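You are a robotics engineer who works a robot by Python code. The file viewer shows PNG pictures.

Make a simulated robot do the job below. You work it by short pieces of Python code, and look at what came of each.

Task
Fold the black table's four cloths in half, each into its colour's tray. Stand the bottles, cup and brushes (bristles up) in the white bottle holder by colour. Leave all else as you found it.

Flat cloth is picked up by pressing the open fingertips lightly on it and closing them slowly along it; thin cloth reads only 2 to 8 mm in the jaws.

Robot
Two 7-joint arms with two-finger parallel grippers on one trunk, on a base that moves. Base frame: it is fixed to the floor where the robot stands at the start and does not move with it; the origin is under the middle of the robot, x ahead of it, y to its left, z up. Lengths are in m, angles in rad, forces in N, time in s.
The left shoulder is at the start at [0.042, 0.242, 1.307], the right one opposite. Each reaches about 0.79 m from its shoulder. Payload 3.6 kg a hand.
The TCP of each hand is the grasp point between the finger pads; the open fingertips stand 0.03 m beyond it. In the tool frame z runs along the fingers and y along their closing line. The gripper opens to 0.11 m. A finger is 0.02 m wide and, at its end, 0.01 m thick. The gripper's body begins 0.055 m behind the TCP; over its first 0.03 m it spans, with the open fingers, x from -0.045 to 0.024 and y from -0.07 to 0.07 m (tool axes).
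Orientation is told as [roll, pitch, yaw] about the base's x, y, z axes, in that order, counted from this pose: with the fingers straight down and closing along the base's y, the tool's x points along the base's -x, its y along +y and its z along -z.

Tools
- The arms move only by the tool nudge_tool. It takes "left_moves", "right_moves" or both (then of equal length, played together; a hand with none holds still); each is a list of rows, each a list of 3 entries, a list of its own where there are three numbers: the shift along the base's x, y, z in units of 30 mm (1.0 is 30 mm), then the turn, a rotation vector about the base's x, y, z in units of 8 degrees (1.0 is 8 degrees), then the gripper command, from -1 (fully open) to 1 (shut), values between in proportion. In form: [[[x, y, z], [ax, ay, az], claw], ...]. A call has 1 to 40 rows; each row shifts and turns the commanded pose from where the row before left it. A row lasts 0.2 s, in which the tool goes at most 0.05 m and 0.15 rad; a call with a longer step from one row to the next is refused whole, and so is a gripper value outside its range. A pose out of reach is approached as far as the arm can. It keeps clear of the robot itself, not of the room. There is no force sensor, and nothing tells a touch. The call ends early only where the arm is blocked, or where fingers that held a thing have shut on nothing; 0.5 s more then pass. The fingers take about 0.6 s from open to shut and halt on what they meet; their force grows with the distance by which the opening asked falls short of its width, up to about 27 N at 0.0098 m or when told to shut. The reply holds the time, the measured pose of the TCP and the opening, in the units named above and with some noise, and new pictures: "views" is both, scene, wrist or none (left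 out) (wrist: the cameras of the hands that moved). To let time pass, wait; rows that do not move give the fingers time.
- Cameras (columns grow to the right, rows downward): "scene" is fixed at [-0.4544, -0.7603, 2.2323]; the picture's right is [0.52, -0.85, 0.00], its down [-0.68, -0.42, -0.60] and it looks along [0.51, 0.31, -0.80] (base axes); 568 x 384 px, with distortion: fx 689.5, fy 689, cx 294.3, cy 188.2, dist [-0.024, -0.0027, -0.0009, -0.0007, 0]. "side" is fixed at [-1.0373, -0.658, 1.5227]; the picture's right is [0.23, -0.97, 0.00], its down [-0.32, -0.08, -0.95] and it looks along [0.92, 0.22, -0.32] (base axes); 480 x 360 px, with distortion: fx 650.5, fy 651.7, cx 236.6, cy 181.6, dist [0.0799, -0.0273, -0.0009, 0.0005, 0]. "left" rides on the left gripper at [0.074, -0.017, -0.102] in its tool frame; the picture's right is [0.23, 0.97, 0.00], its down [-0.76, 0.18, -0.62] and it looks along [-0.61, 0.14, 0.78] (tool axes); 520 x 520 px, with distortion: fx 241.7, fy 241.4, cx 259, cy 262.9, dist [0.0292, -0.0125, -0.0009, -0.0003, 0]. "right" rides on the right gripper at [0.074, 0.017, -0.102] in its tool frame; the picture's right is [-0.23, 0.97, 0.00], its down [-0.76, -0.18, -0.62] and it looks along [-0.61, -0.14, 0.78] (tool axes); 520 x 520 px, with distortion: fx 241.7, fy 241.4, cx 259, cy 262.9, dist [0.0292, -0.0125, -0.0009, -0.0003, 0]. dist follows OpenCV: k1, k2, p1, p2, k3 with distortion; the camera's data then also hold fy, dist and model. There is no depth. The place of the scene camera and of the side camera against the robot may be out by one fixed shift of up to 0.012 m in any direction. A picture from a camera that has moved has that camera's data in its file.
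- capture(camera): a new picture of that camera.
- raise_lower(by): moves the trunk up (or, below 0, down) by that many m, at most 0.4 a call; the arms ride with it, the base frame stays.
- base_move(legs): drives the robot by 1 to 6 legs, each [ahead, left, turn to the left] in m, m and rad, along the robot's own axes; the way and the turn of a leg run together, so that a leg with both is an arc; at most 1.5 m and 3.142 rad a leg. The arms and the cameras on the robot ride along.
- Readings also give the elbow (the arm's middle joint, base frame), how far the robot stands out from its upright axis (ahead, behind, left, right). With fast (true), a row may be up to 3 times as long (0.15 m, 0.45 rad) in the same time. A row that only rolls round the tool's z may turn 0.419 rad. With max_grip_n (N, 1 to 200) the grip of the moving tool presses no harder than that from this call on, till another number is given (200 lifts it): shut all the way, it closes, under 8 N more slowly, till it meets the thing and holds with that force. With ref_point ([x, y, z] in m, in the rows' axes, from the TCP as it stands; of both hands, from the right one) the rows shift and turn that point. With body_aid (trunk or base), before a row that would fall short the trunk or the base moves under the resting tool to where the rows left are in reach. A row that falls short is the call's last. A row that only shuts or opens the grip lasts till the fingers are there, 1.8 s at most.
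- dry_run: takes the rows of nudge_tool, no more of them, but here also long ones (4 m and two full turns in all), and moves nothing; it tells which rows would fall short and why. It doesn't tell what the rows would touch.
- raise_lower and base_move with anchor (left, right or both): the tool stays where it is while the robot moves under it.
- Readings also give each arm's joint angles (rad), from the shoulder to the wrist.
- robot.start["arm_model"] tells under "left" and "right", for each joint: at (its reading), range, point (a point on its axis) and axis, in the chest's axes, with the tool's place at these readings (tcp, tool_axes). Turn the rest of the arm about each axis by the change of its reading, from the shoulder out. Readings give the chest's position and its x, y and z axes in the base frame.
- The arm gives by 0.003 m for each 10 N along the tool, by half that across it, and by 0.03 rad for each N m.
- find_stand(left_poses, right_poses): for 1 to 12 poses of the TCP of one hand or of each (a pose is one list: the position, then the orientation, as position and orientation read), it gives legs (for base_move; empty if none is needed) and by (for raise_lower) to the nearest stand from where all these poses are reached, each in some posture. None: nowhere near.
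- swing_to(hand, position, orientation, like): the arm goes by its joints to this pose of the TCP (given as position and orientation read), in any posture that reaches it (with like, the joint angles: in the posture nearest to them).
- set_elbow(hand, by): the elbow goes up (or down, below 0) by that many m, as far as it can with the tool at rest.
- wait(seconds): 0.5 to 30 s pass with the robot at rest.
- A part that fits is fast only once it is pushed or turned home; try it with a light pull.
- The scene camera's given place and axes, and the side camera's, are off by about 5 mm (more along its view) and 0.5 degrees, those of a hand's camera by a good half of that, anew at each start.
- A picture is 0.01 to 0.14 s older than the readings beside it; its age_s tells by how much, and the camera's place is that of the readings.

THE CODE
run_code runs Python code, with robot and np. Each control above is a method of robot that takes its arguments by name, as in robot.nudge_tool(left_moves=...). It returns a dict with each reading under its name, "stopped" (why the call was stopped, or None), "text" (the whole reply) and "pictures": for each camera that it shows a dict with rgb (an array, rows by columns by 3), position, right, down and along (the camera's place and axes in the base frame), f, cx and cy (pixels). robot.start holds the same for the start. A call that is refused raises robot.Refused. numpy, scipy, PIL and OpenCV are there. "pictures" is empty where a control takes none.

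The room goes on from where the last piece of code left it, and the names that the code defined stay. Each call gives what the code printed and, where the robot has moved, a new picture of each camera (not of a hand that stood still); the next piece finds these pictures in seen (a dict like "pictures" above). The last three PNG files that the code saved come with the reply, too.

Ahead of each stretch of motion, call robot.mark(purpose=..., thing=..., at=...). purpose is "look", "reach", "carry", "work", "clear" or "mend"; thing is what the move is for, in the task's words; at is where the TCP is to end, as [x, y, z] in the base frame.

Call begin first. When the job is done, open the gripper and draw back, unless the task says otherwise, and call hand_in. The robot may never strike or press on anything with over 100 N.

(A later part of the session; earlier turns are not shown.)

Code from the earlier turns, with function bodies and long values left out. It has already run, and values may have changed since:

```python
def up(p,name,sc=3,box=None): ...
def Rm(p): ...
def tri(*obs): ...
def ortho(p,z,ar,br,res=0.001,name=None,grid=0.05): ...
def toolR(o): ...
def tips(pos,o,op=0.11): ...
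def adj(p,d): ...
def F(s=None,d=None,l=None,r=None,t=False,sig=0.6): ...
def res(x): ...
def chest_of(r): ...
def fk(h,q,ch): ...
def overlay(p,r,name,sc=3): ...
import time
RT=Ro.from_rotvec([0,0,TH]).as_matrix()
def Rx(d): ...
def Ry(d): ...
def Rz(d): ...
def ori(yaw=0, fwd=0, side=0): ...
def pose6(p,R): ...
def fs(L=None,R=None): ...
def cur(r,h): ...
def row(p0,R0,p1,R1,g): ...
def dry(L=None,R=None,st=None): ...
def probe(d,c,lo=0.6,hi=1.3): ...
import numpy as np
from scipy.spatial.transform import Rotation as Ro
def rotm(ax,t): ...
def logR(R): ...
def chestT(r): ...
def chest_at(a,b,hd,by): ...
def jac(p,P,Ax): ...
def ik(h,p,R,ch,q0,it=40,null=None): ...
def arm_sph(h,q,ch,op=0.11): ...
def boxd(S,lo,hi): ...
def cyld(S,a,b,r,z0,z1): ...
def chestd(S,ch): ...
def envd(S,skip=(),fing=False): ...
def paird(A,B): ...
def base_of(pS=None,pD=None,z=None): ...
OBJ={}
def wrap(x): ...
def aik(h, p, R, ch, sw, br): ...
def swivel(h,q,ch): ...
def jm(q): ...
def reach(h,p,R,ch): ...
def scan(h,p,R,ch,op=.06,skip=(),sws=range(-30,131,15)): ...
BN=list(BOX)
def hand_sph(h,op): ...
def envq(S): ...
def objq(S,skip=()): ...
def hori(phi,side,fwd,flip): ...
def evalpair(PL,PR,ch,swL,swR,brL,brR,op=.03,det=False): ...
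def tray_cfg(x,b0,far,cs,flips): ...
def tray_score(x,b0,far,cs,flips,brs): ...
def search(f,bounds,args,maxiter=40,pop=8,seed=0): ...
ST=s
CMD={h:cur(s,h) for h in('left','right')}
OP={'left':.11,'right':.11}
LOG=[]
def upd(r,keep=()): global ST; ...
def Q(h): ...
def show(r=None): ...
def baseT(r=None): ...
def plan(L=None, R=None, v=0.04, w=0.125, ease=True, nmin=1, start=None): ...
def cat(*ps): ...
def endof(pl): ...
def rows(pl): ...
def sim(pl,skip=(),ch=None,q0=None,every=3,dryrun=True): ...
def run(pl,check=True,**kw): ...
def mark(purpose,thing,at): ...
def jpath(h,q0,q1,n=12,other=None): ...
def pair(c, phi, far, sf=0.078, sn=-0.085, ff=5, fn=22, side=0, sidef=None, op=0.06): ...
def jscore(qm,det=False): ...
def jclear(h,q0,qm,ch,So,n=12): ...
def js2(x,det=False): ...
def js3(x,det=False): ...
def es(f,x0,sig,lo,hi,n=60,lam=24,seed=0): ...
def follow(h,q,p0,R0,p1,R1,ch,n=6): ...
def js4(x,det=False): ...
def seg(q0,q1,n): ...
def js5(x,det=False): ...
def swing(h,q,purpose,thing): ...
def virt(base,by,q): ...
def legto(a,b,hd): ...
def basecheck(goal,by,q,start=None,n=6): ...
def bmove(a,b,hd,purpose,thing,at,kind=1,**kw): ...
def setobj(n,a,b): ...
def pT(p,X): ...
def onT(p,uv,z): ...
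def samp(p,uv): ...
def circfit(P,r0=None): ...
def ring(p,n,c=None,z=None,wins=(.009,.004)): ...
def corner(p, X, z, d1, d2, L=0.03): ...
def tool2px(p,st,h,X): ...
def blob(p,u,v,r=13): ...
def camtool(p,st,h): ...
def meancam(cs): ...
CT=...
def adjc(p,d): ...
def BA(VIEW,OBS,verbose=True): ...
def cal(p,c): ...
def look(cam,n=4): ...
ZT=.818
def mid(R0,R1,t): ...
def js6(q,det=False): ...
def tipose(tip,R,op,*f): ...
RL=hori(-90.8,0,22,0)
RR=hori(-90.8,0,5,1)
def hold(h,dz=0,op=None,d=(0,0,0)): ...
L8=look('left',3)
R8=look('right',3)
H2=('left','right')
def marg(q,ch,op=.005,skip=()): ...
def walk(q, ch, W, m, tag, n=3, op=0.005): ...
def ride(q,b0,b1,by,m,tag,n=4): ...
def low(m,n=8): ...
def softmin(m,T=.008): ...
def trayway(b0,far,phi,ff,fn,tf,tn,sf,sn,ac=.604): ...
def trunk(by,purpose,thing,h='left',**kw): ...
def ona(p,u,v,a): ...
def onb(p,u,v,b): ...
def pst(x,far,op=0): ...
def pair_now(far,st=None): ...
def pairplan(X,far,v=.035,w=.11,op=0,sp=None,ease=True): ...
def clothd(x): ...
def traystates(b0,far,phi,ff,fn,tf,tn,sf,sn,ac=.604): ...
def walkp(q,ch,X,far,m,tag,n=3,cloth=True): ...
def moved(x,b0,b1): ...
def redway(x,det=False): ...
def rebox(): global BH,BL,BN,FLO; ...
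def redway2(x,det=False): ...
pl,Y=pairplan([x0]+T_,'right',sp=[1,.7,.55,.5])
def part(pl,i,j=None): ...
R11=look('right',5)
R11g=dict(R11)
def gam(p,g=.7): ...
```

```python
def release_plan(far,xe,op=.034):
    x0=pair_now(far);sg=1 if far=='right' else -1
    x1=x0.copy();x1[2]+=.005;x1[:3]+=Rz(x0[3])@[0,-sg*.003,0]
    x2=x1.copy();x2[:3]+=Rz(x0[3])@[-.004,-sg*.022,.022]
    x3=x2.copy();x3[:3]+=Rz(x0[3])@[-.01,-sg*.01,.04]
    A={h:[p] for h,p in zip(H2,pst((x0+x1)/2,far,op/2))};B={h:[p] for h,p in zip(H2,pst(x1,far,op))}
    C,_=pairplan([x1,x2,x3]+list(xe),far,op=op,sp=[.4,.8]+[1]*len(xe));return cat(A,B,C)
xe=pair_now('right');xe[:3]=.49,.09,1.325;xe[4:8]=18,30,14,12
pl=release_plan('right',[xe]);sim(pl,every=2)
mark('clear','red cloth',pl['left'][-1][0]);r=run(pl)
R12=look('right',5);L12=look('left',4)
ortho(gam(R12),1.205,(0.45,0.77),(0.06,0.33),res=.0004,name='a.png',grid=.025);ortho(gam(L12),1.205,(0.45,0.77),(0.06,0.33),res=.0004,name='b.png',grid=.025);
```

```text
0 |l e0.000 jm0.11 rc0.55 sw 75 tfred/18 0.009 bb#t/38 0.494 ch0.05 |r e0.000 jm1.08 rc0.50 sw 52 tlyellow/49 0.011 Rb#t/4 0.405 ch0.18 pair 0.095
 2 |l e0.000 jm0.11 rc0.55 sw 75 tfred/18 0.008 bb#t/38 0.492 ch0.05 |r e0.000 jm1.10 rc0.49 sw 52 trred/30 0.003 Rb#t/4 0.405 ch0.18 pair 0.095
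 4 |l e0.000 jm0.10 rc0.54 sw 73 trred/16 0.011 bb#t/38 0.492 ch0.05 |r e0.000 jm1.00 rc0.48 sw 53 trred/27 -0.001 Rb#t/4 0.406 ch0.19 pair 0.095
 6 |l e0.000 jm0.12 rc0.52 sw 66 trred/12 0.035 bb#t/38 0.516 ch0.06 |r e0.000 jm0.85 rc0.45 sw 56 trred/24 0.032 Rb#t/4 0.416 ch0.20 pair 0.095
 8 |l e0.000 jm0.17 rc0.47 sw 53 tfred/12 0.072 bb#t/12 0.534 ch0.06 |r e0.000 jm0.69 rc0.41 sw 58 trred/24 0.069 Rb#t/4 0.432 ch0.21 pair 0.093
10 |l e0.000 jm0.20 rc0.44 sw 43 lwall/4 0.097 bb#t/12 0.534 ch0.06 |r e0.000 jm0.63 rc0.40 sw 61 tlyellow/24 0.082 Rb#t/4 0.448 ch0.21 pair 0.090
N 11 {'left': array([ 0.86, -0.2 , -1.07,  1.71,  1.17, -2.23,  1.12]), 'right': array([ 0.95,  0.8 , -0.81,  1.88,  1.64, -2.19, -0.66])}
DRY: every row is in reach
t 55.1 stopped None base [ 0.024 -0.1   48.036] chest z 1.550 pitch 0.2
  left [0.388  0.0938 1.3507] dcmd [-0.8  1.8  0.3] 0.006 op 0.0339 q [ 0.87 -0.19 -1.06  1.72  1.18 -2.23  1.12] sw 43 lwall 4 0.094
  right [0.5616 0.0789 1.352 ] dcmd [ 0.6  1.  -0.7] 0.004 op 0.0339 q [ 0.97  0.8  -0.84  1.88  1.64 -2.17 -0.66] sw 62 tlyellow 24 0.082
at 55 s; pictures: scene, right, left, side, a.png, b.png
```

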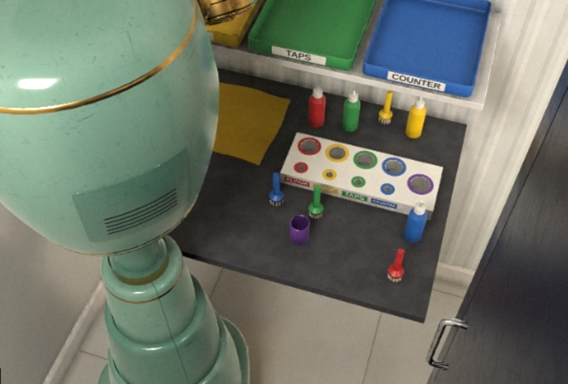

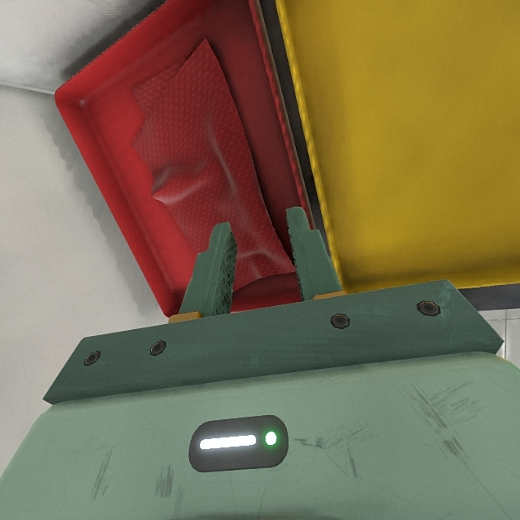

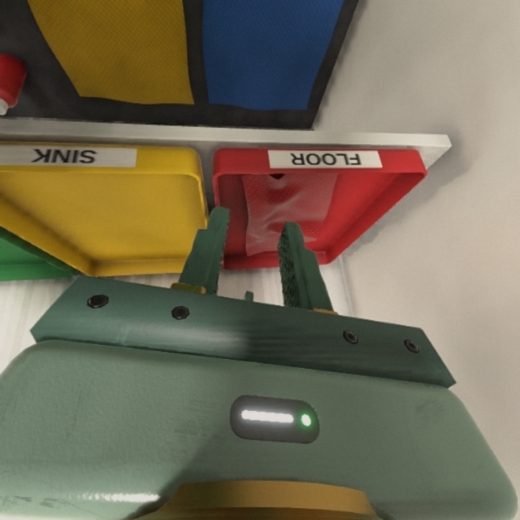

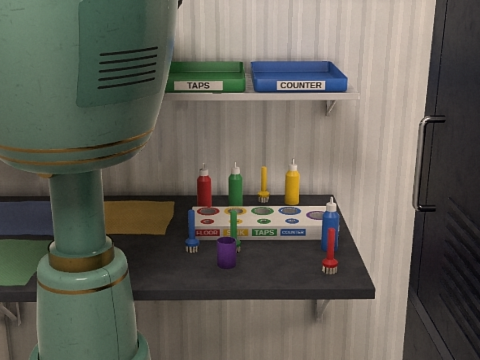

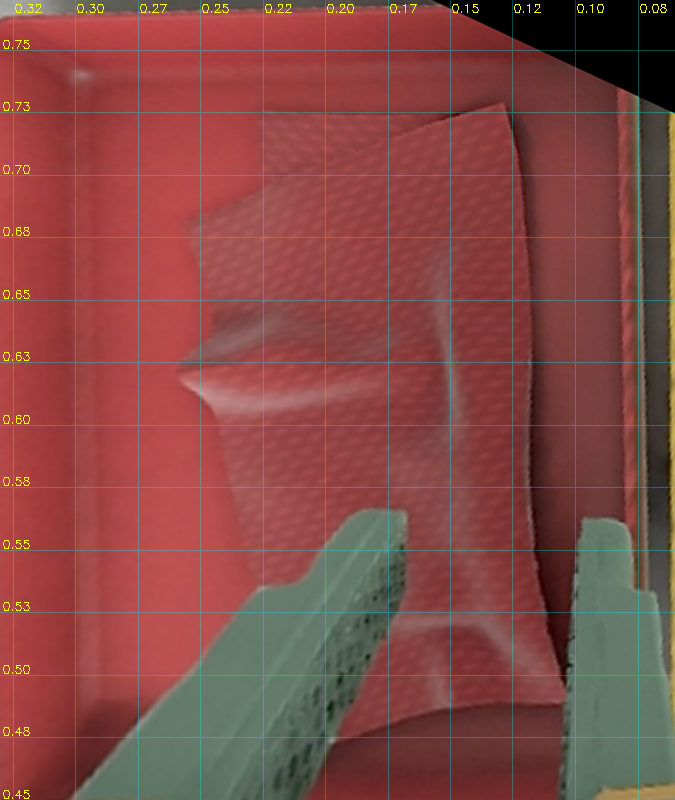

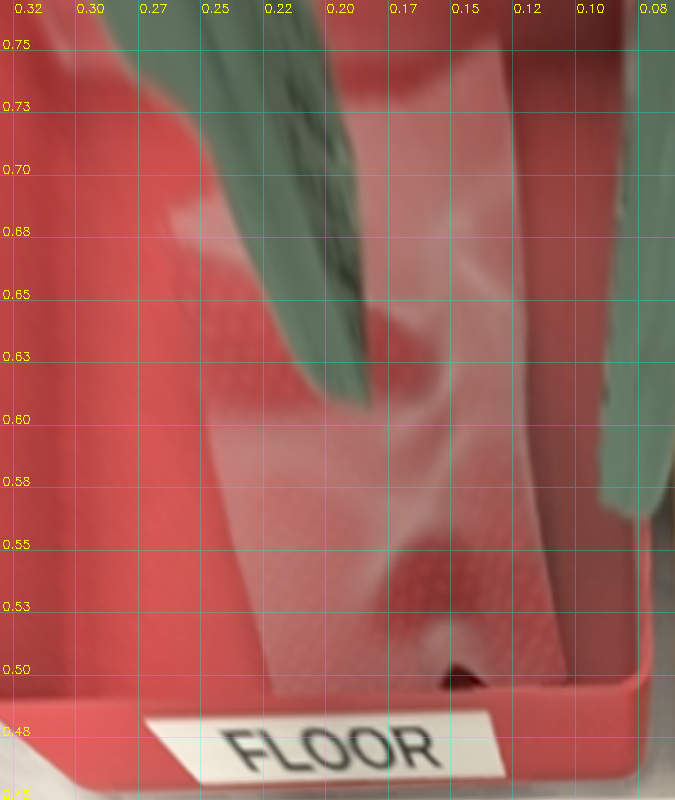

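```python
def lowtip(P,R,op=0):
    # TCP such that the lowest fingertip edge's middle is at P
    C=np.array([[x,y,.03] for x in(-.0094,.0094) for y in(0,)])@R.T;return np.array(P,float)-C[C[:,2].argmin()]
def guard(pl,skip=(),lim=.004,ignore=()):
    ch=chestT(ST);q={h:Q(h) for h in H2};op=dict(OP);N=len(next(iter(pl.values())));w={}
    def put(k,v,i):
        if k not in w or v<w[k][0]:w[k]=(round(float(v),4),i)
    for i in range(N):
        S={}
        for h in H2:
            if h in pl:P,Rr,op[h]=pl[h][i];q[h],e=ik(h,P,Rr,ch,q[h]);put(h[0]+':ik',.05-e*50,i);put(h[0]+':jm',jm(q[h])*.1,i)
            S[h]=arm_sph(h,q[h],ch,max(op[h],0))
            if h in pl:
                D=envq(S[h])
                for j,n in enumerate(BN):
                    if n not in ignore:put(h[0]+':'+n,D[:,j].min(),i)
                E=objq(S[h],skip)
                for j,n in enumerate([k for k in OBJ if k.split('#')[0] not in skip]):put(h[0]+':'+n,E[:,j].min(),i)
                put(h[0]+':chest',chestd(S[h][3:],ch).min(),i)
        put('pair',paird(S['left'],S['right']),i)
    o=sorted(w.items(),key=lambda x:x[1][0])[:6];print('N',N,o,{h:np.round(q[h],2).tolist() for h in pl})
    return o[0][1][0]>=lim
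def go(pl,purpose,thing,skip=(),lim=.004,ignore=(),**kw):
    if not guard(pl,skip,lim,ignore): print('GUARD: not run');return None
    h=[h for h in pl][-1];mark(purpose,thing,pl[h][-1][0]);return run(pl,**kw)
ch=chestT(ST)
for yaw,fw in((45,45),(45,52),(40,50),(50,55)):
    R=hori(yaw,0,fw,1);A=lowtip((.668,.243,1.203),R);B=lowtip((.711,.255,1.203),R)
    print(yaw,fw,reach('right',A,R,ch),reach('right',B,R,ch))
    guard(plan(R=[(A+[-.01,-.01,.05],R,0),(A,R,0),(B,R,0)]))
```

```text
45 45 0.5486683444838449 0.5847906050065025
N 12 [('r:tbred', (0.0181, 11)), ('r:brA1', (0.0246, 11)), ('r:brB1', (0.0246, 11)), ('r:back', (0.0321, 11)), ('r:tlred', (0.0361, 11)), ('r:shelf', (0.0409, 11))] {'right': [1.08, 0.33, -1.02, 0.68, 0.86, -0.82, -2.42]}
45 52 0.538194002759292 0.573711248356778
N 12 [('r:tbred', (0.0193, 11)), ('r:brA1', (0.0247, 11)), ('r:brB1', (0.0247, 11)), ('r:shelf', (0.0301, 10)), ('r:back', (0.0333, 11)), ('r:tlred', (0.0373, 11))] {'right': [1.03, 0.4, -1.1, 0.82, 0.67, -0.71, -2.22]}
40 50 0.5422253069166422 0.577341363905896
N 12 [('r:tbred', (0.0191, 11)), ('r:brA1', (0.0246, 11)), ('r:brB1', (0.0246, 11)), ('r:back', (0.0331, 11)), ('r:shelf', (0.0333, 11)), ('r:tlred', (0.0368, 11))] {'right': [1.06, 0.36, -1.11, 0.78, 0.65, -0.8, -2.11]}
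50 55 0.5350681766793858 0.5709166644436575
N 13 [('r:tbred', (0.0196, 12)), ('r:brA1', (0.0248, 12)), ('r:brB1', (0.0248, 12)), ('r:shelf', (0.0253, 11)), ('r:trred', (0.0308, 10)), ('r:back', (0.0336, 12))] {'right': [1.01, 0.44, -1.11, 0.85, 0.68, -0.59, -2.33]}
at 55 s; pictures: none, as the robot has not moved
```

```python
R=hori(40,0,48,1);A=lowtip((.667,.242,1.2035),R);pr,Rr=CMD['right']
pl=plan(R=[(A+[-.02,-.025,.06],mid(Rr,R,.85),0),(A+[0,0,.015],R,0),(A,R,0,.25)],v=.035)
r=go(pl,'work','red cloth')
R13=look('right',4);up(gam(R13),'a.png',2.6,(0,0,520,340))
```

```text
N 11 [('r:brA1', (0.0298, 10)), ('r:brB1', (0.0298, 10)), ('r:shelf', (0.0369, 10)), ('r:trred', (0.0489, 10)), ('r:ik', (0.0492, 2)), ('r:tlred', (0.0495, 8))] {'right': [0.97, 0.44, -1.06, 1.09, 0.64, -1.04, -1.94]}
t 57.6 stopped None base [ 0.024 -0.1   48.036] chest z 1.550 pitch 0.2
  left [0.3887 0.0941 1.3505] dcmd [-0.1  2.   0.1] 0.006 op 0.0339 q [ 0.87 -0.19 -1.06  1.72  1.18 -2.22  1.12] sw 43 lwall 4 0.094
  right [0.6543 0.2339 1.2305] dcmd [-0.5  2.2 -0.1] 0.003 op 0.0 q [ 0.98  0.44 -1.1   1.09  0.64 -1.03 -1.92] sw 66 brA1 11 0.029
at 58 s; pictures: scene, right, side, a.png
```

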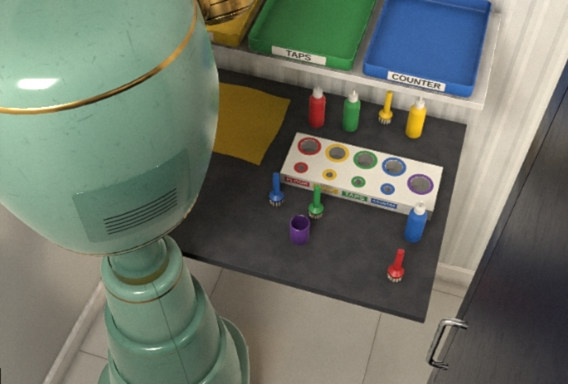

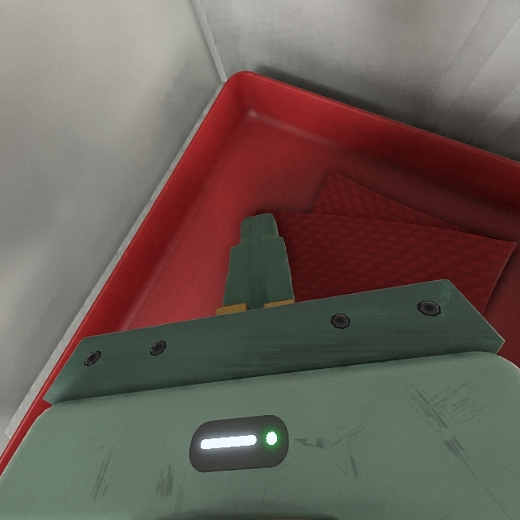

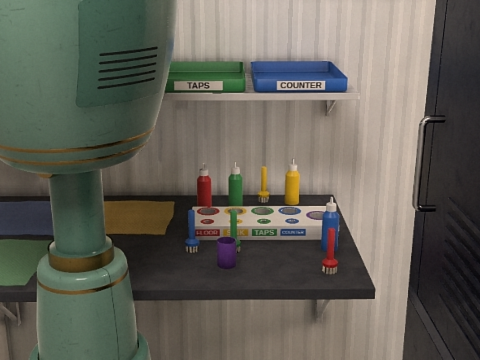

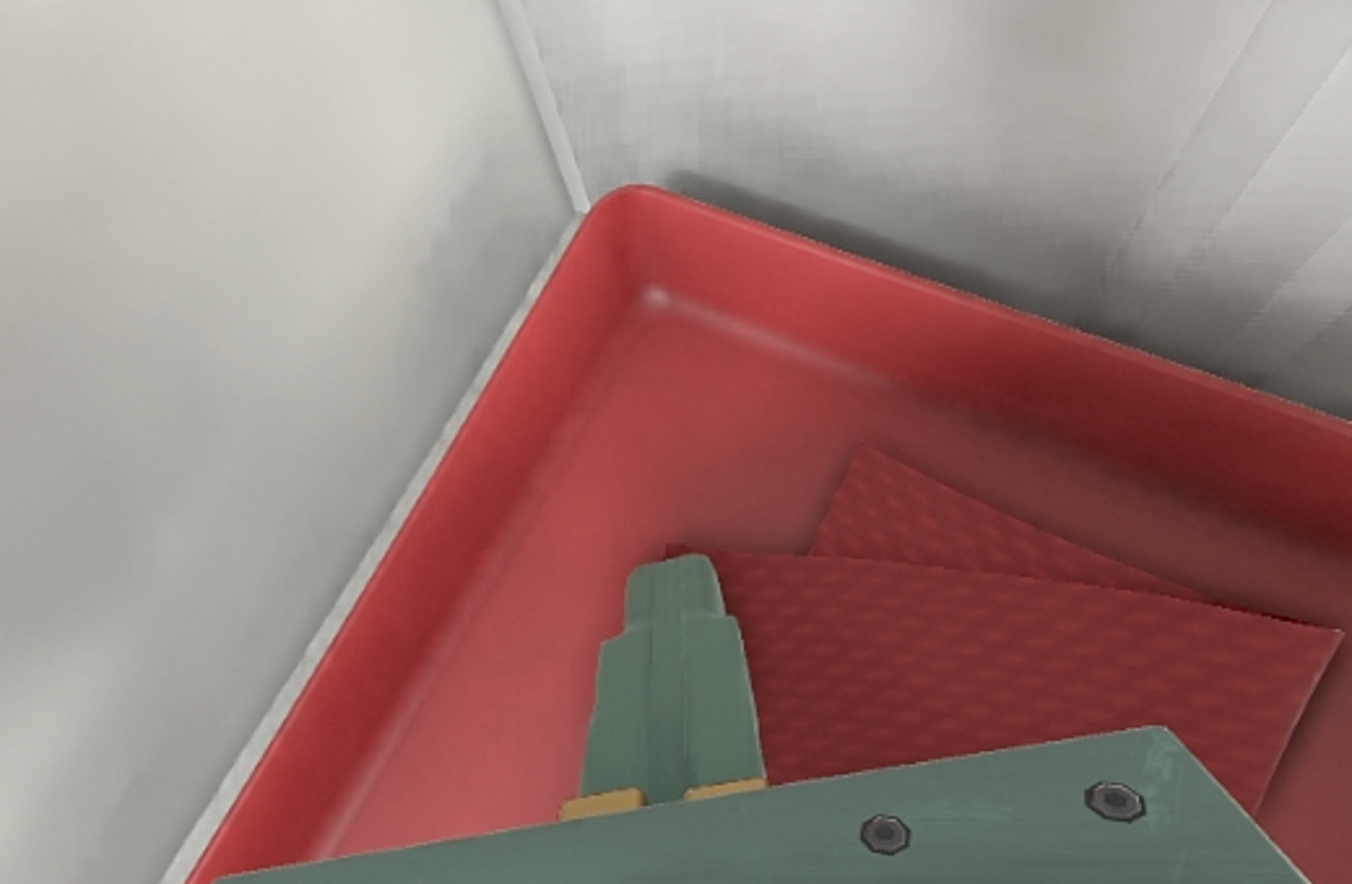

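```python
for X,uv in(((.7255,.227,1.205),(332.3,171.7)),((.6815,.2565,1.205),(256,208.7)),((.7285,.1285,1.205),(516.3,242))):
    P,e=tri((R12,*pT(R12,X)[0]),(R13,*uv));print(RT.T@P,e)
```

```text
[0.7262 0.2278 1.2041] [0.0002, 0.0002]
[0.6836 0.2607 1.2002] [0.0005, 0.0005]
[0.7266 0.1266 1.2104] [0.0007, 0.0007]
at 58 s; pictures: none, as the robot has not moved
```

```python
A=lowtip((.667,.240,1.199),R);B=lowtip((.711,.247,1.199),R)
pl={'right':[(A,R,0),(A,R,0)]+[(A+(B-A)*t,R,0) for t in(.12,.3,.5,.7,.88,1)]}
r=go(pl,'work','red cloth')
R14=look('right',4);ortho(gam(R14),1.203,(0.55,0.77),(0.06,0.33),res=.0004,name='a.png',grid=.025);
```

```text
N 8 [('r:tbred', (0.0187, 7)), ('r:brA1', (0.0234, 7)), ('r:brB1', (0.0234, 7)), ('r:shelf', (0.0323, 0)), ('r:back', (0.0327, 7)), ('r:tlred', (0.0445, 7))] {'right': [1.06, 0.38, -1.12, 0.79, 0.71, -0.83, -2.13]}
t 59.4 stopped None base [ 0.024 -0.1   48.036] chest z 1.550 pitch 0.1
  left [0.3876 0.0935 1.3506] dcmd [-1.2  1.4  0.2] 0.004 op 0.0339 q [ 0.87 -0.19 -1.07  1.72  1.18 -2.22  1.12] sw 43 lwall 4 0.094
  right [0.6965 0.2386 1.2294] dcmd [-2.2  1.9  3.3] 0.006 op 0.0 q [ 1.06  0.38 -1.12  0.8   0.71 -0.84 -2.12] sw 66 tbred 25 0.021
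at 59 s; pictures: scene, right, side, a.png
```

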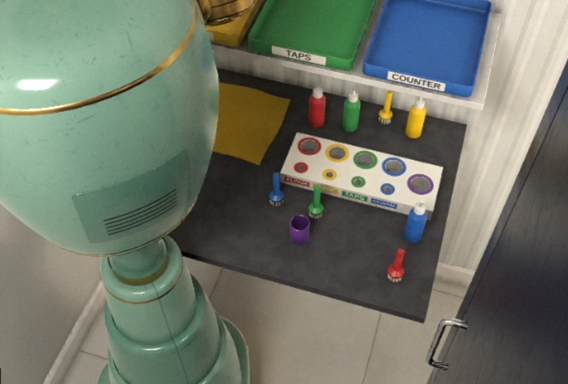

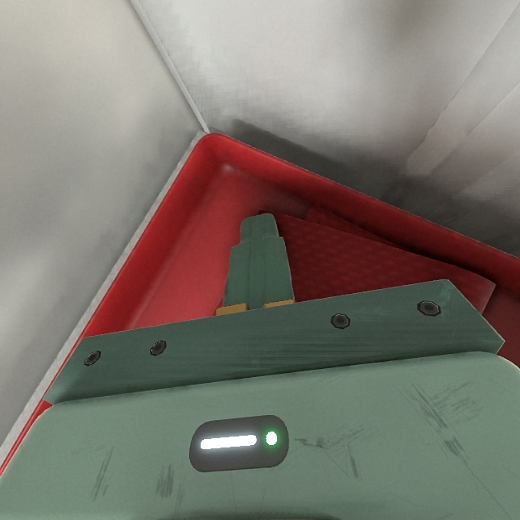

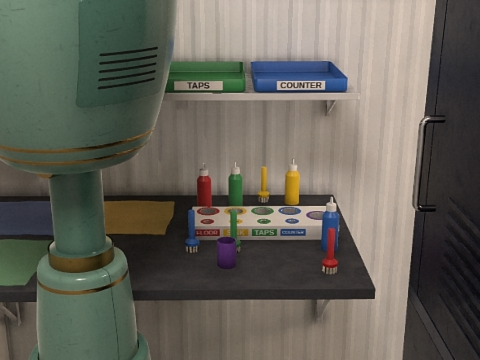

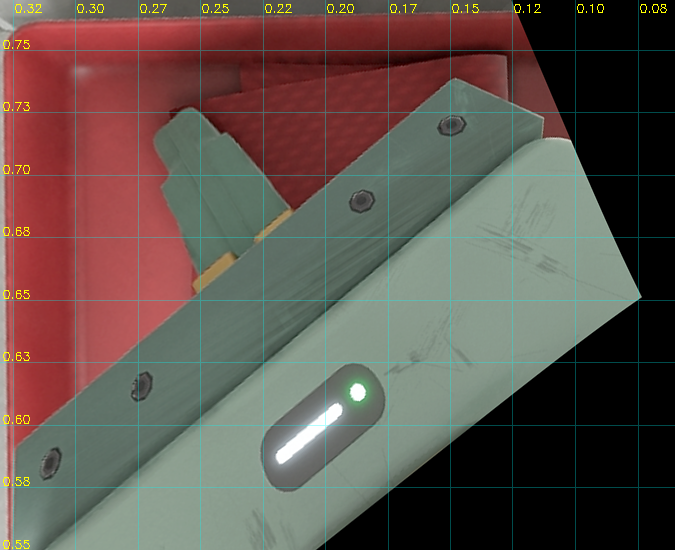

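```python
print(onT(R8,[(35,198),(47,202),(57,217),(510,81),(480,92),(439,101)],.819))
qn={h:Q(h) for h in H2};b_now=baseT();BY=.24
RW=hori(5,10,25,1);PRw=tipose((.575,.10,1.33),RW,.03);PRu=(CMD['right'][0]+[-.01,-.01,.035],CMD['right'][1],0)
GC=np.array([.2885,.186])
def pickstate(c,far,ff,fn,sf,sn,z): return np.r_[c,z,90 if far=='left' else -90,ff,fn,0,0,sf,sn]
def greenpick(x,det=False,fix=True):
    ab,bb,hd,by,ff,fn,ma,mb=x;m={}
    if fix: ab,bb,hd=b_now
    q=walk(qn,chestT(ST),[(CMD['left'],PRu),(CMD['left'],PRw)],{},'0',3)
    if not fix: ride(q,b_now,(ab,bb,hd),BY,m,'B')
    ch=chest_at(ab,bb,hd,BY);xp=pickstate(GC,'left',ff,fn,.093,-.088,ZT+.05+BY-by)
    P1=pst(xp,'left');P0=[fk(h,q[h],ch)[:2] for h in H2]
    Pm=[(np.r_[(a[0][:2]+b[0][:2])/2+[ma,mb],1.31],mid(a[1],b[1],.5)) for a,b in zip(P0,P1)]
    q=walk(q,ch,[Pm,P1],m,'A',4,.05);ch=chest_at(ab,bb,hd,by);xp[2]=ZT+.05
    q={h:ik(h,p[0],p[1],ch,q[h])[0] for h,p in zip(H2,pst(xp,'left'))};xp[2]=ZT+.004
    q=walk(q,ch,[pst(xp,'left')],m,'P',1,.06)
    c=-softmin(m)+.0003*(abs(fn-22)+abs(ff-20))+.02*(BY-by)
    return (c,low(m,12),q,[np.degrees(swivel(h,q[h],ch)) for h in H2]) if det else c
lo=np.array([-.12,-.2,0,-.1,10,10,-.15,-.15]);hi=np.array([.025,.05,60,.24,45,45,.05,.05])
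t0=time.time()
xg,v=es(greenpick,[0,-.1,40,.1,28,25,-.05,-.03],[.001,.001,.1,.04,4,4,.03,.03],lo,hi,20,15);print(np.round(xg,3),*greenpick(xg,True),time.time()-t0,sep='\n')
xg2,v=es(lambda x:greenpick(x,fix=False),[-.03,-.1,30,.1,28,25,-.05,-.03],[.03,.03,8,.04,4,4,.03,.03],lo,hi,26,18);print(np.round(xg2,3),*greenpick(xg2,True,False),time.time()-t0,sep='\n')
```

```text
[[ 0.4117 -0.2248  0.819 ]
 [ 0.4067 -0.2211  0.819 ]
 [ 0.4076 -0.2116  0.819 ]
 [ 0.163  -0.2187  0.819 ]
 [ 0.1751 -0.2174  0.819 ]
 [ 0.1926 -0.2183  0.819 ]]
[ 0.001 -0.098 40.091  0.067 24.367 27.342  0.001 -0.023]
-0.010985337012429559
{'Apair': 0.024, 'Ararm': 0.034, 'Alhand': 0.035, 'Plhand': 0.035, 'Aljm': 0.037, 'Alarm': 0.041, 'Arhand': 0.043, 'Arjm': 0.048, 'Plstr': 0.057, 'Pljm': 0.059, 'Alchest': 0.061, 'Ppair': 0.063}
{'left': array([ 0.766 , -0.0112, -1.4574,  0.9255,  0.8376, -1.5537, -0.7709]), 'right': array([ 0.129 ,  0.4433, -0.9666,  1.7272,  0.5299, -1.1249,  0.5617])}
[np.float64(82.76763428025106), np.float64(57.99132447903601)]
12.951724529266357
[-0.059 -0.186 31.095  0.035 25.942 25.265 -0.017  0.044]
-0.015892006091719542
{'Bljm': 0.03, 'Apair': 0.037, 'Alhand': 0.04, 'Plhand': 0.04, 'Aljm': 0.05, 'Blchest': 0.051, 'Ppair': 0.053, 'Plstr': 0.053, 'Prchest': 0.059, 'Archest': 0.064, 'Prjm': 0.064, 'Bpair': 0.065}
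{'left': array([ 0.8087,  0.201 , -1.1289,  0.8943,  0.817 , -1.5858, -0.8764]), 'right': array([ 0.5557,  0.0261, -0.9914,  1.167 ,  0.8531, -1.2047,  0.146 ])}
[np.float64(64.74053120395888), np.float64(52.90739240532545)]
34.183483600616455
at 59 s; pictures: none, as the robot has not moved
```

```python
for L in LOG:
    if 19<L['time']<33:
        print(L['time'],[np.round(logR(cur(L,h)[1]@Rr_.T)*1000,1) for h,Rr_ in(('left',RL),('right',RR))])
```

```text
19.1 [array([-2. , -1.8, 17.9]), array([-13. , -27.7,   9.2])]
20.4 [array([-4.1, -3.6, -5.4]), array([0.3, 5. , 2.1])]
22.1 [array([-0.2, -6.5, -9.2]), array([ 5.3,  4.9, -1.9])]
29.1 [array([-7.1, -6.4,  2.8]), array([5.3, 1.9, 1.4])]
32.6 [array([ 1.9, -2.8, -6.7]), array([ 7.2, -2.1,  0.7])]
at 59 s; pictures: none, as the robot has not moved
```

```python
pl=plan(R=[PRu+(.7,),PRw],v=.04,w=.135);r=go(pl,'clear','red cloth')
R15=look('right',4);ortho(gam(R15),1.204,(0.45,0.77),(0.06,0.33),res=.0004,name='a.png',grid=.025);
```

```text
N 9 [('r:tbred', (0.0205, 0)), ('r:brA1', (0.0332, 0)), ('r:brB1', (0.0332, 0)), ('r:back', (0.0345, 0)), ('r:shelf', (0.0423, 0)), ('r:tlred', (0.0463, 0))] {'right': [0.98, 0.74, -0.86, 1.86, 1.56, -2.24, -0.79]}
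t 62.1 stopped None base [ 0.024 -0.1   48.036] chest z 1.550 pitch 0.1
  left [0.3886 0.0938 1.3503] dcmd [-0.2  1.7 -0.1] 0.004 op 0.0339 q [ 0.87 -0.19 -1.06  1.72  1.18 -2.22  1.12] sw 43 lwall 4 0.094
  right [0.5618 0.0956 1.3566] dcmd [-0.9  1.4 -0.2] 0.004 op 0.0304 q [ 1.    0.74 -0.88  1.86  1.57 -2.23 -0.78] sw 62 trred 24 0.089
at 62 s; pictures: scene, right, side, a.png
```

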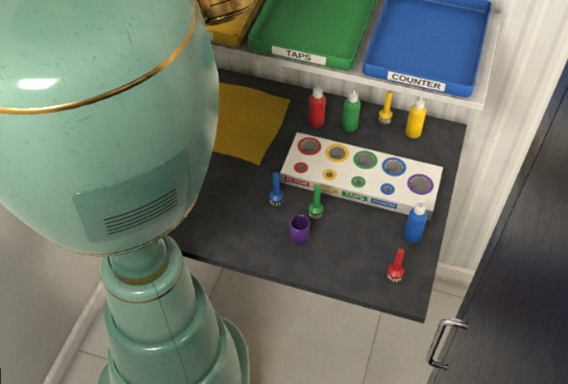

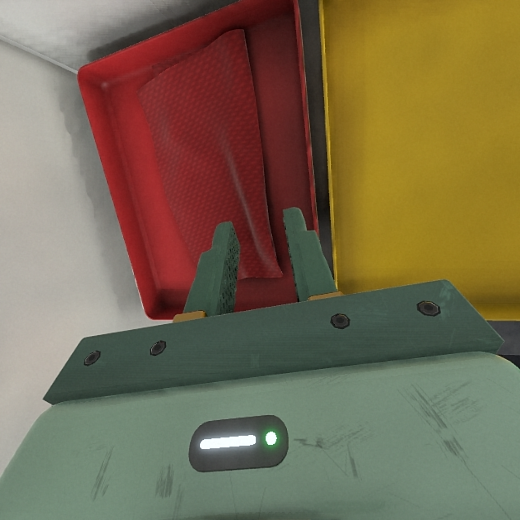

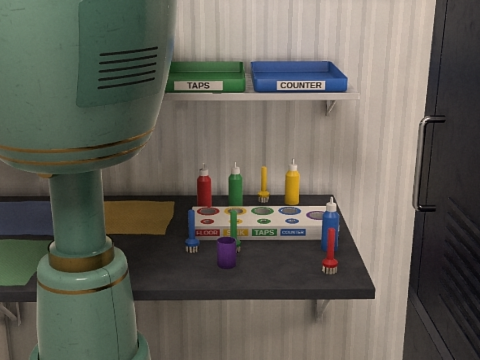

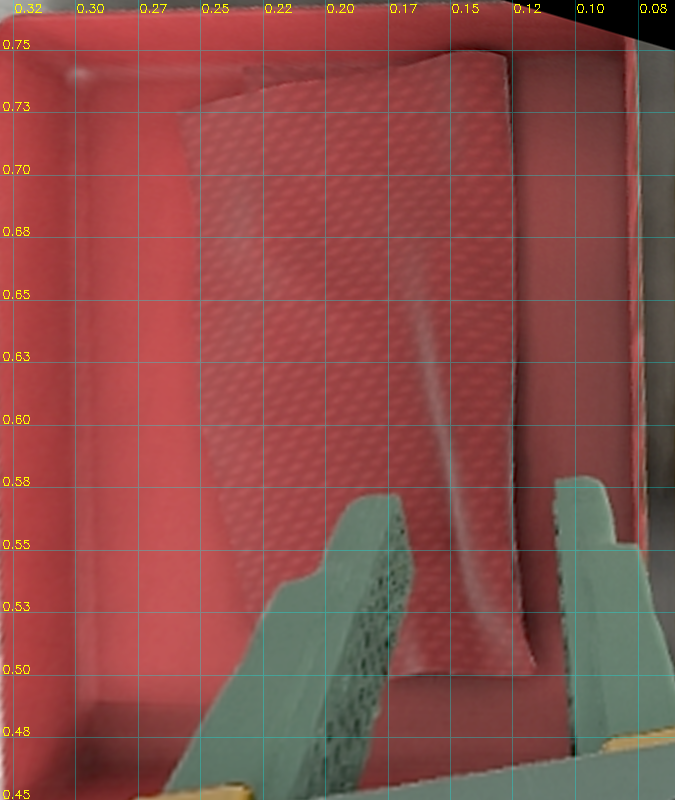

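```python
by=.07;GC=np.array([.291,.187]);xp=pickstate(GC,'left',25,26,.093,-.088,ZT+.055+.24-by);P1=pst(xp,'left',.06)
Pm=[(np.r_[(CMD[h][0][:2]+b[0][:2])/2+xg[6:8],1.31],mid(CMD[h][1],b[1],.5),.05) for h,b in zip(H2,P1)]
pl=plan(L=[Pm[0],P1[0]],R=[Pm[1],P1[1]],v=.04,w=.135)
r=go(pl,'reach','green cloth',lim=.02)
if r and not r['stopped']:
    r=trunk(by-.24,'reach','green cloth')
    L16=look('left',4);R16=look('right',4)
    ortho(gam(L16),.819,(0.13,0.47),(0.02,0.36),res=.0004,name='a.png',grid=.025);ortho(gam(R16),.819,(0.13,0.47),(0.02,0.36),res=.0004,name='b.png',grid=.025);
```

```text
N 16 [('l:jm', (0.0211, 0)), ('l:lwall', (0.0242, 15)), ('r:jm', (0.0287, 9)), ('pair', (0.0324, 7)), ('r:tfgreen', (0.0375, 13)), ('r:tfred', (0.0393, 9))] {'left': [0.8, 0.03, -1.42, 1.08, 0.93, -1.73, -0.71], 'right': [0.24, 0.52, -1.05, 1.87, 0.67, -1.3, 0.72]}
t 65.7 stopped None base [ 0.024 -0.1   48.036] chest z 1.550 pitch 0.1
  left [0.2906 0.2695 1.0704] dcmd [-0.4  2.2  0.2] 0.006 op 0.0589 q [ 0.82  0.04 -1.45  1.09  0.95 -1.72 -0.7 ] sw 82 lwall 55 0.022
  right [0.2894 0.087  1.07  ] dcmd [-1.6  1.2  0. ] 0.002 op 0.0589 q [ 0.24  0.52 -1.06  1.87  0.66 -1.3   0.74] sw 64 tfgreen 4 0.051
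t 68.3 stopped None base [ 0.024 -0.1   48.036] chest z 1.380 pitch 1.7
  left [0.2905 0.2689 0.9004] dcmd [0. 0. 0.] 0.000 op 0.0589 q [ 0.65  0.01 -1.13  1.14  0.7  -1.84 -0.83] sw 61 lwall 55 0.022
  right [0.2899 0.0879 0.9006] dcmd [0. 0. 0.] 0.000 op 0.0589 q [ 0.12  0.44 -0.89  1.9   0.64 -1.36  0.61] sw 54 shelf 4 0.092
at 68 s; pictures: scene, right, left, side, a.png, b.png
```

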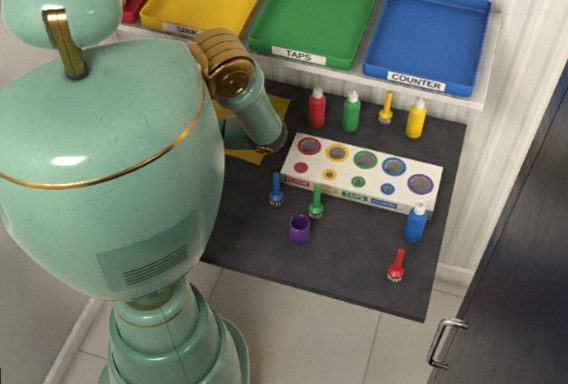

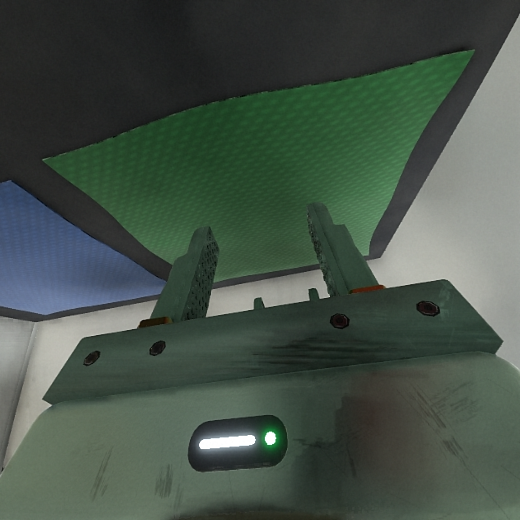

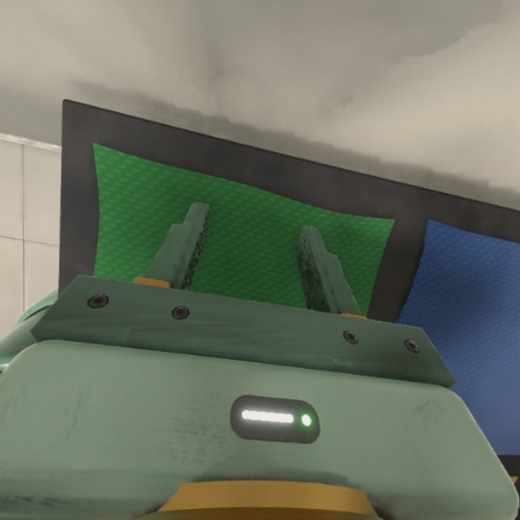

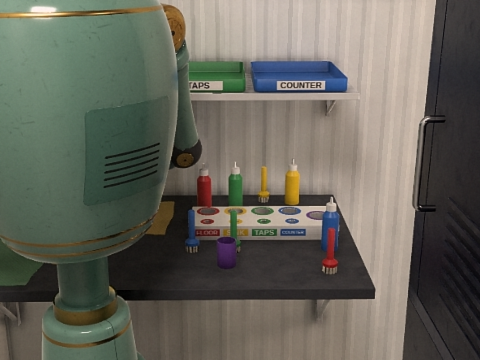

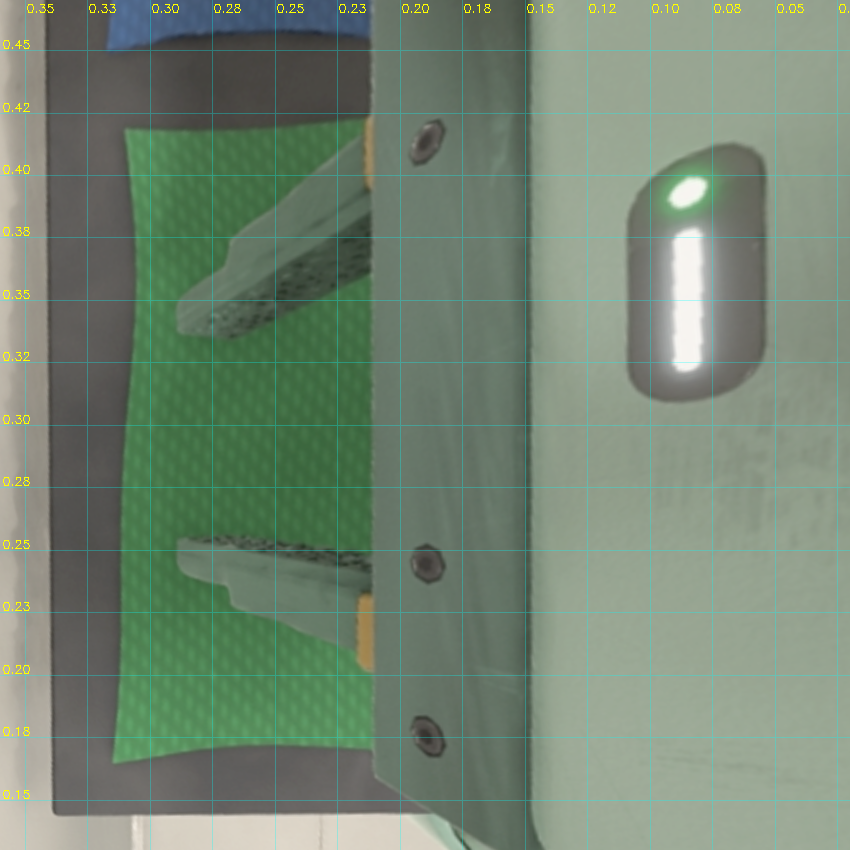

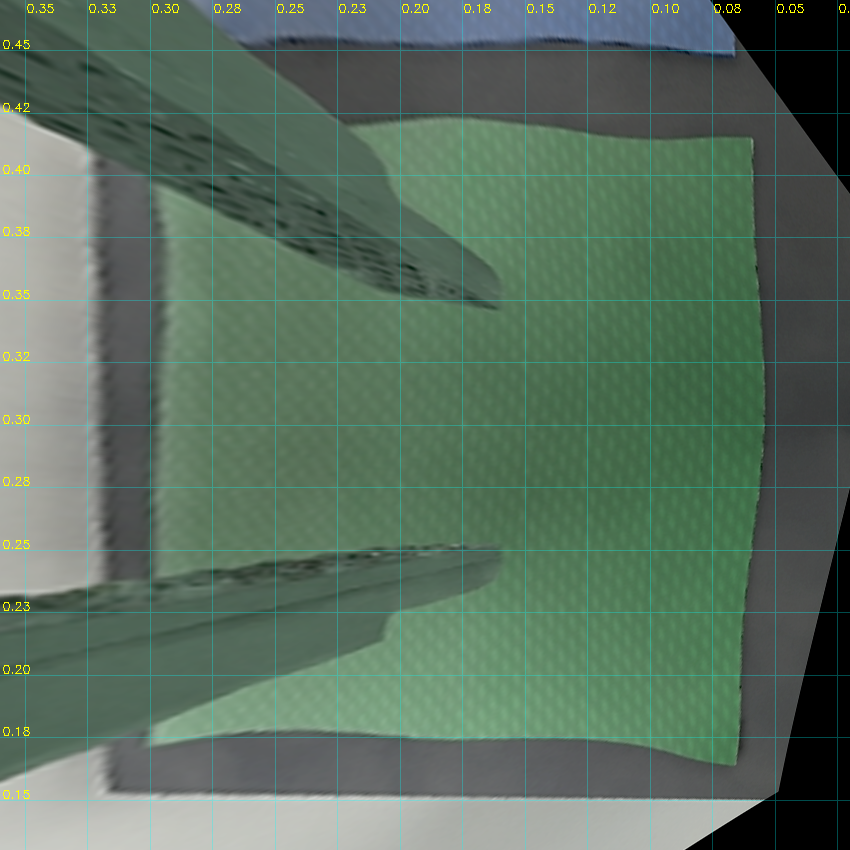

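```python
def meas(h,n=8):
    c=h[0];P=[];Rs=[]
    for i in range(n):
        p=robot.capture(camera=h)['pictures'][h];Rt=Rm(p).T@Rm(CT[c]);P.append(RT.T@(p['position']-Rt@CT[c]['position']));Rs.append(RT.T@Rt)
    return np.mean(P,0),Ro.from_matrix(Rs).mean().as_matrix()
def defl(h):
    p,R=meas(h);return (p-CMD[h][0])*1000,logR(R@CMD[h][1].T)*1000
def press(pl_,RL,pr_,RR,op=.06):
    A=lowtip(pl_,RL);B=lowtip(pr_,RR)
    return plan(L=[(A+[0,0,.018],RL,op),(A,RL,op,.25)],R=[(B+[0,0,.018],RR,op),(B,RR,op,.25)],v=.03)
RL=hori(89.4,0,25,1);RR=hori(89.4,0,26,0)
r=go(press((.2935,.273,.8157),RL,(.2915,.089,.815),RR),'reach','green cloth')
for h in H2:print(h,*defl(h))
```

```text
N 6 [('l:lwall', (0.0225, 5)), ('l:jm', (0.0327, 5)), ('r:ik', (0.0487, 4)), ('l:ik', (0.0491, 1)), ('l:chest', (0.0609, 5)), ('l:table', (0.0635, 5))] {'left': [0.67, -0.07, -1.23, 0.85, 0.61, -1.54, -0.91], 'right': [0.11, 0.42, -0.92, 1.7, 0.54, -1.14, 0.53]}
t 69.7 stopped None base [ 0.024 -0.1   48.036] chest z 1.380 pitch 1.6
  left [0.2939 0.2686 0.8531] dcmd [ 0.5 -0.2  6.2] 0.009 op 0.0585 q [ 0.67 -0.07 -1.21  0.87  0.61 -1.57 -0.9 ] sw 67 lwall 55 0.024
  right [0.2913 0.0843 0.849 ] dcmd [-0.1  0.   2.9] 0.007 op 0.0589 q [ 0.11  0.42 -0.92  1.71  0.54 -1.15  0.53] sw 55 table 50 0.074
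left [0.0548 0.1638 6.2653] [ 8.3647 -0.4824  1.6409]
right [-0.3687  0.4061  3.3276] [ 5.0685 -3.4859  3.1717]
at 70 s; pictures: scene, right, left, side
```

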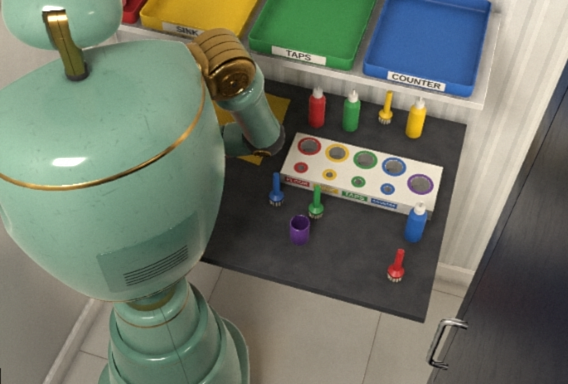

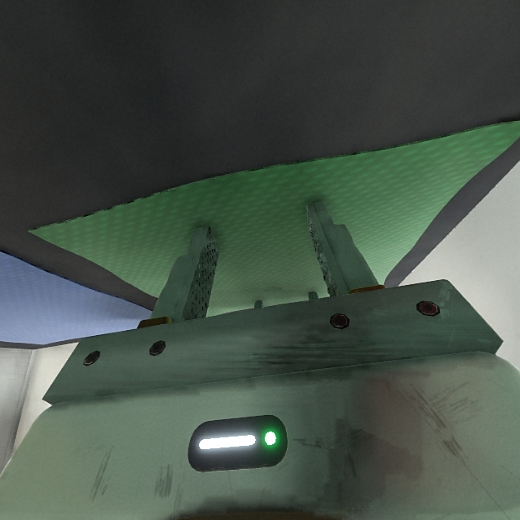

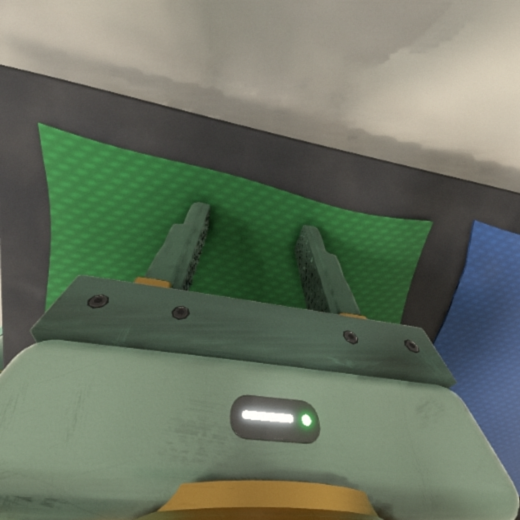

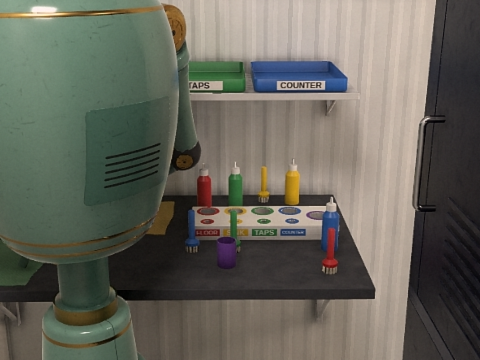

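```python
def closing(adjs,ops):
    pl={}
    for h in H2:
        dz,rv=adjs[h];R=Ro.from_rotvec(np.array(rv)/1000).as_matrix()@CMD[h][1];p=CMD[h][0]+[0,0,dz/1000]
        pl[h]=[(p,R,o) for o in ops]
    return pl
mark('work','green cloth',CMD['left'][0])
r=run(closing({'left':(1.2,(0,0,0)),'right':(-1.8,(0,-3.5,0))},[.06,.055,.05,.045,.04,.035,.03]))
for h in H2:print(h,*defl(h))
L17=look('left',3);R17=look('right',3)
ortho(gam(L17),.821,(0.13,0.47),(0.02,0.36),res=.0004,name='a.png',grid=.025);ortho(gam(R17),.818,(0.13,0.47),(0.02,0.36),res=.0004,name='b.png',grid=.025);
```

```text
t 71.6 stopped None base [ 0.024 -0.1   48.036] chest z 1.380 pitch 1.6
  left [0.2941 0.2682 0.8531] dcmd [ 0.7 -0.6  5. ] 0.005 op 0.0312 q [ 0.67 -0.07 -1.21  0.88  0.61 -1.57 -0.9 ] sw 67 lwall 55 0.024
  right [0.2898 0.0843 0.849 ] dcmd [-1.7 -0.   4.7] 0.009 op 0.032 q [ 0.11  0.42 -0.92  1.71  0.53 -1.14  0.53] sw 55 table 50 0.074
left [ 0.4585 -0.1272  5.0989] [ 4.0896 -2.6571  0.1202]
right [-1.7531  0.6362  4.9807] [8.2232 0.0284 1.0088]
at 72 s; pictures: scene, right, left, side, a.png, b.png
```

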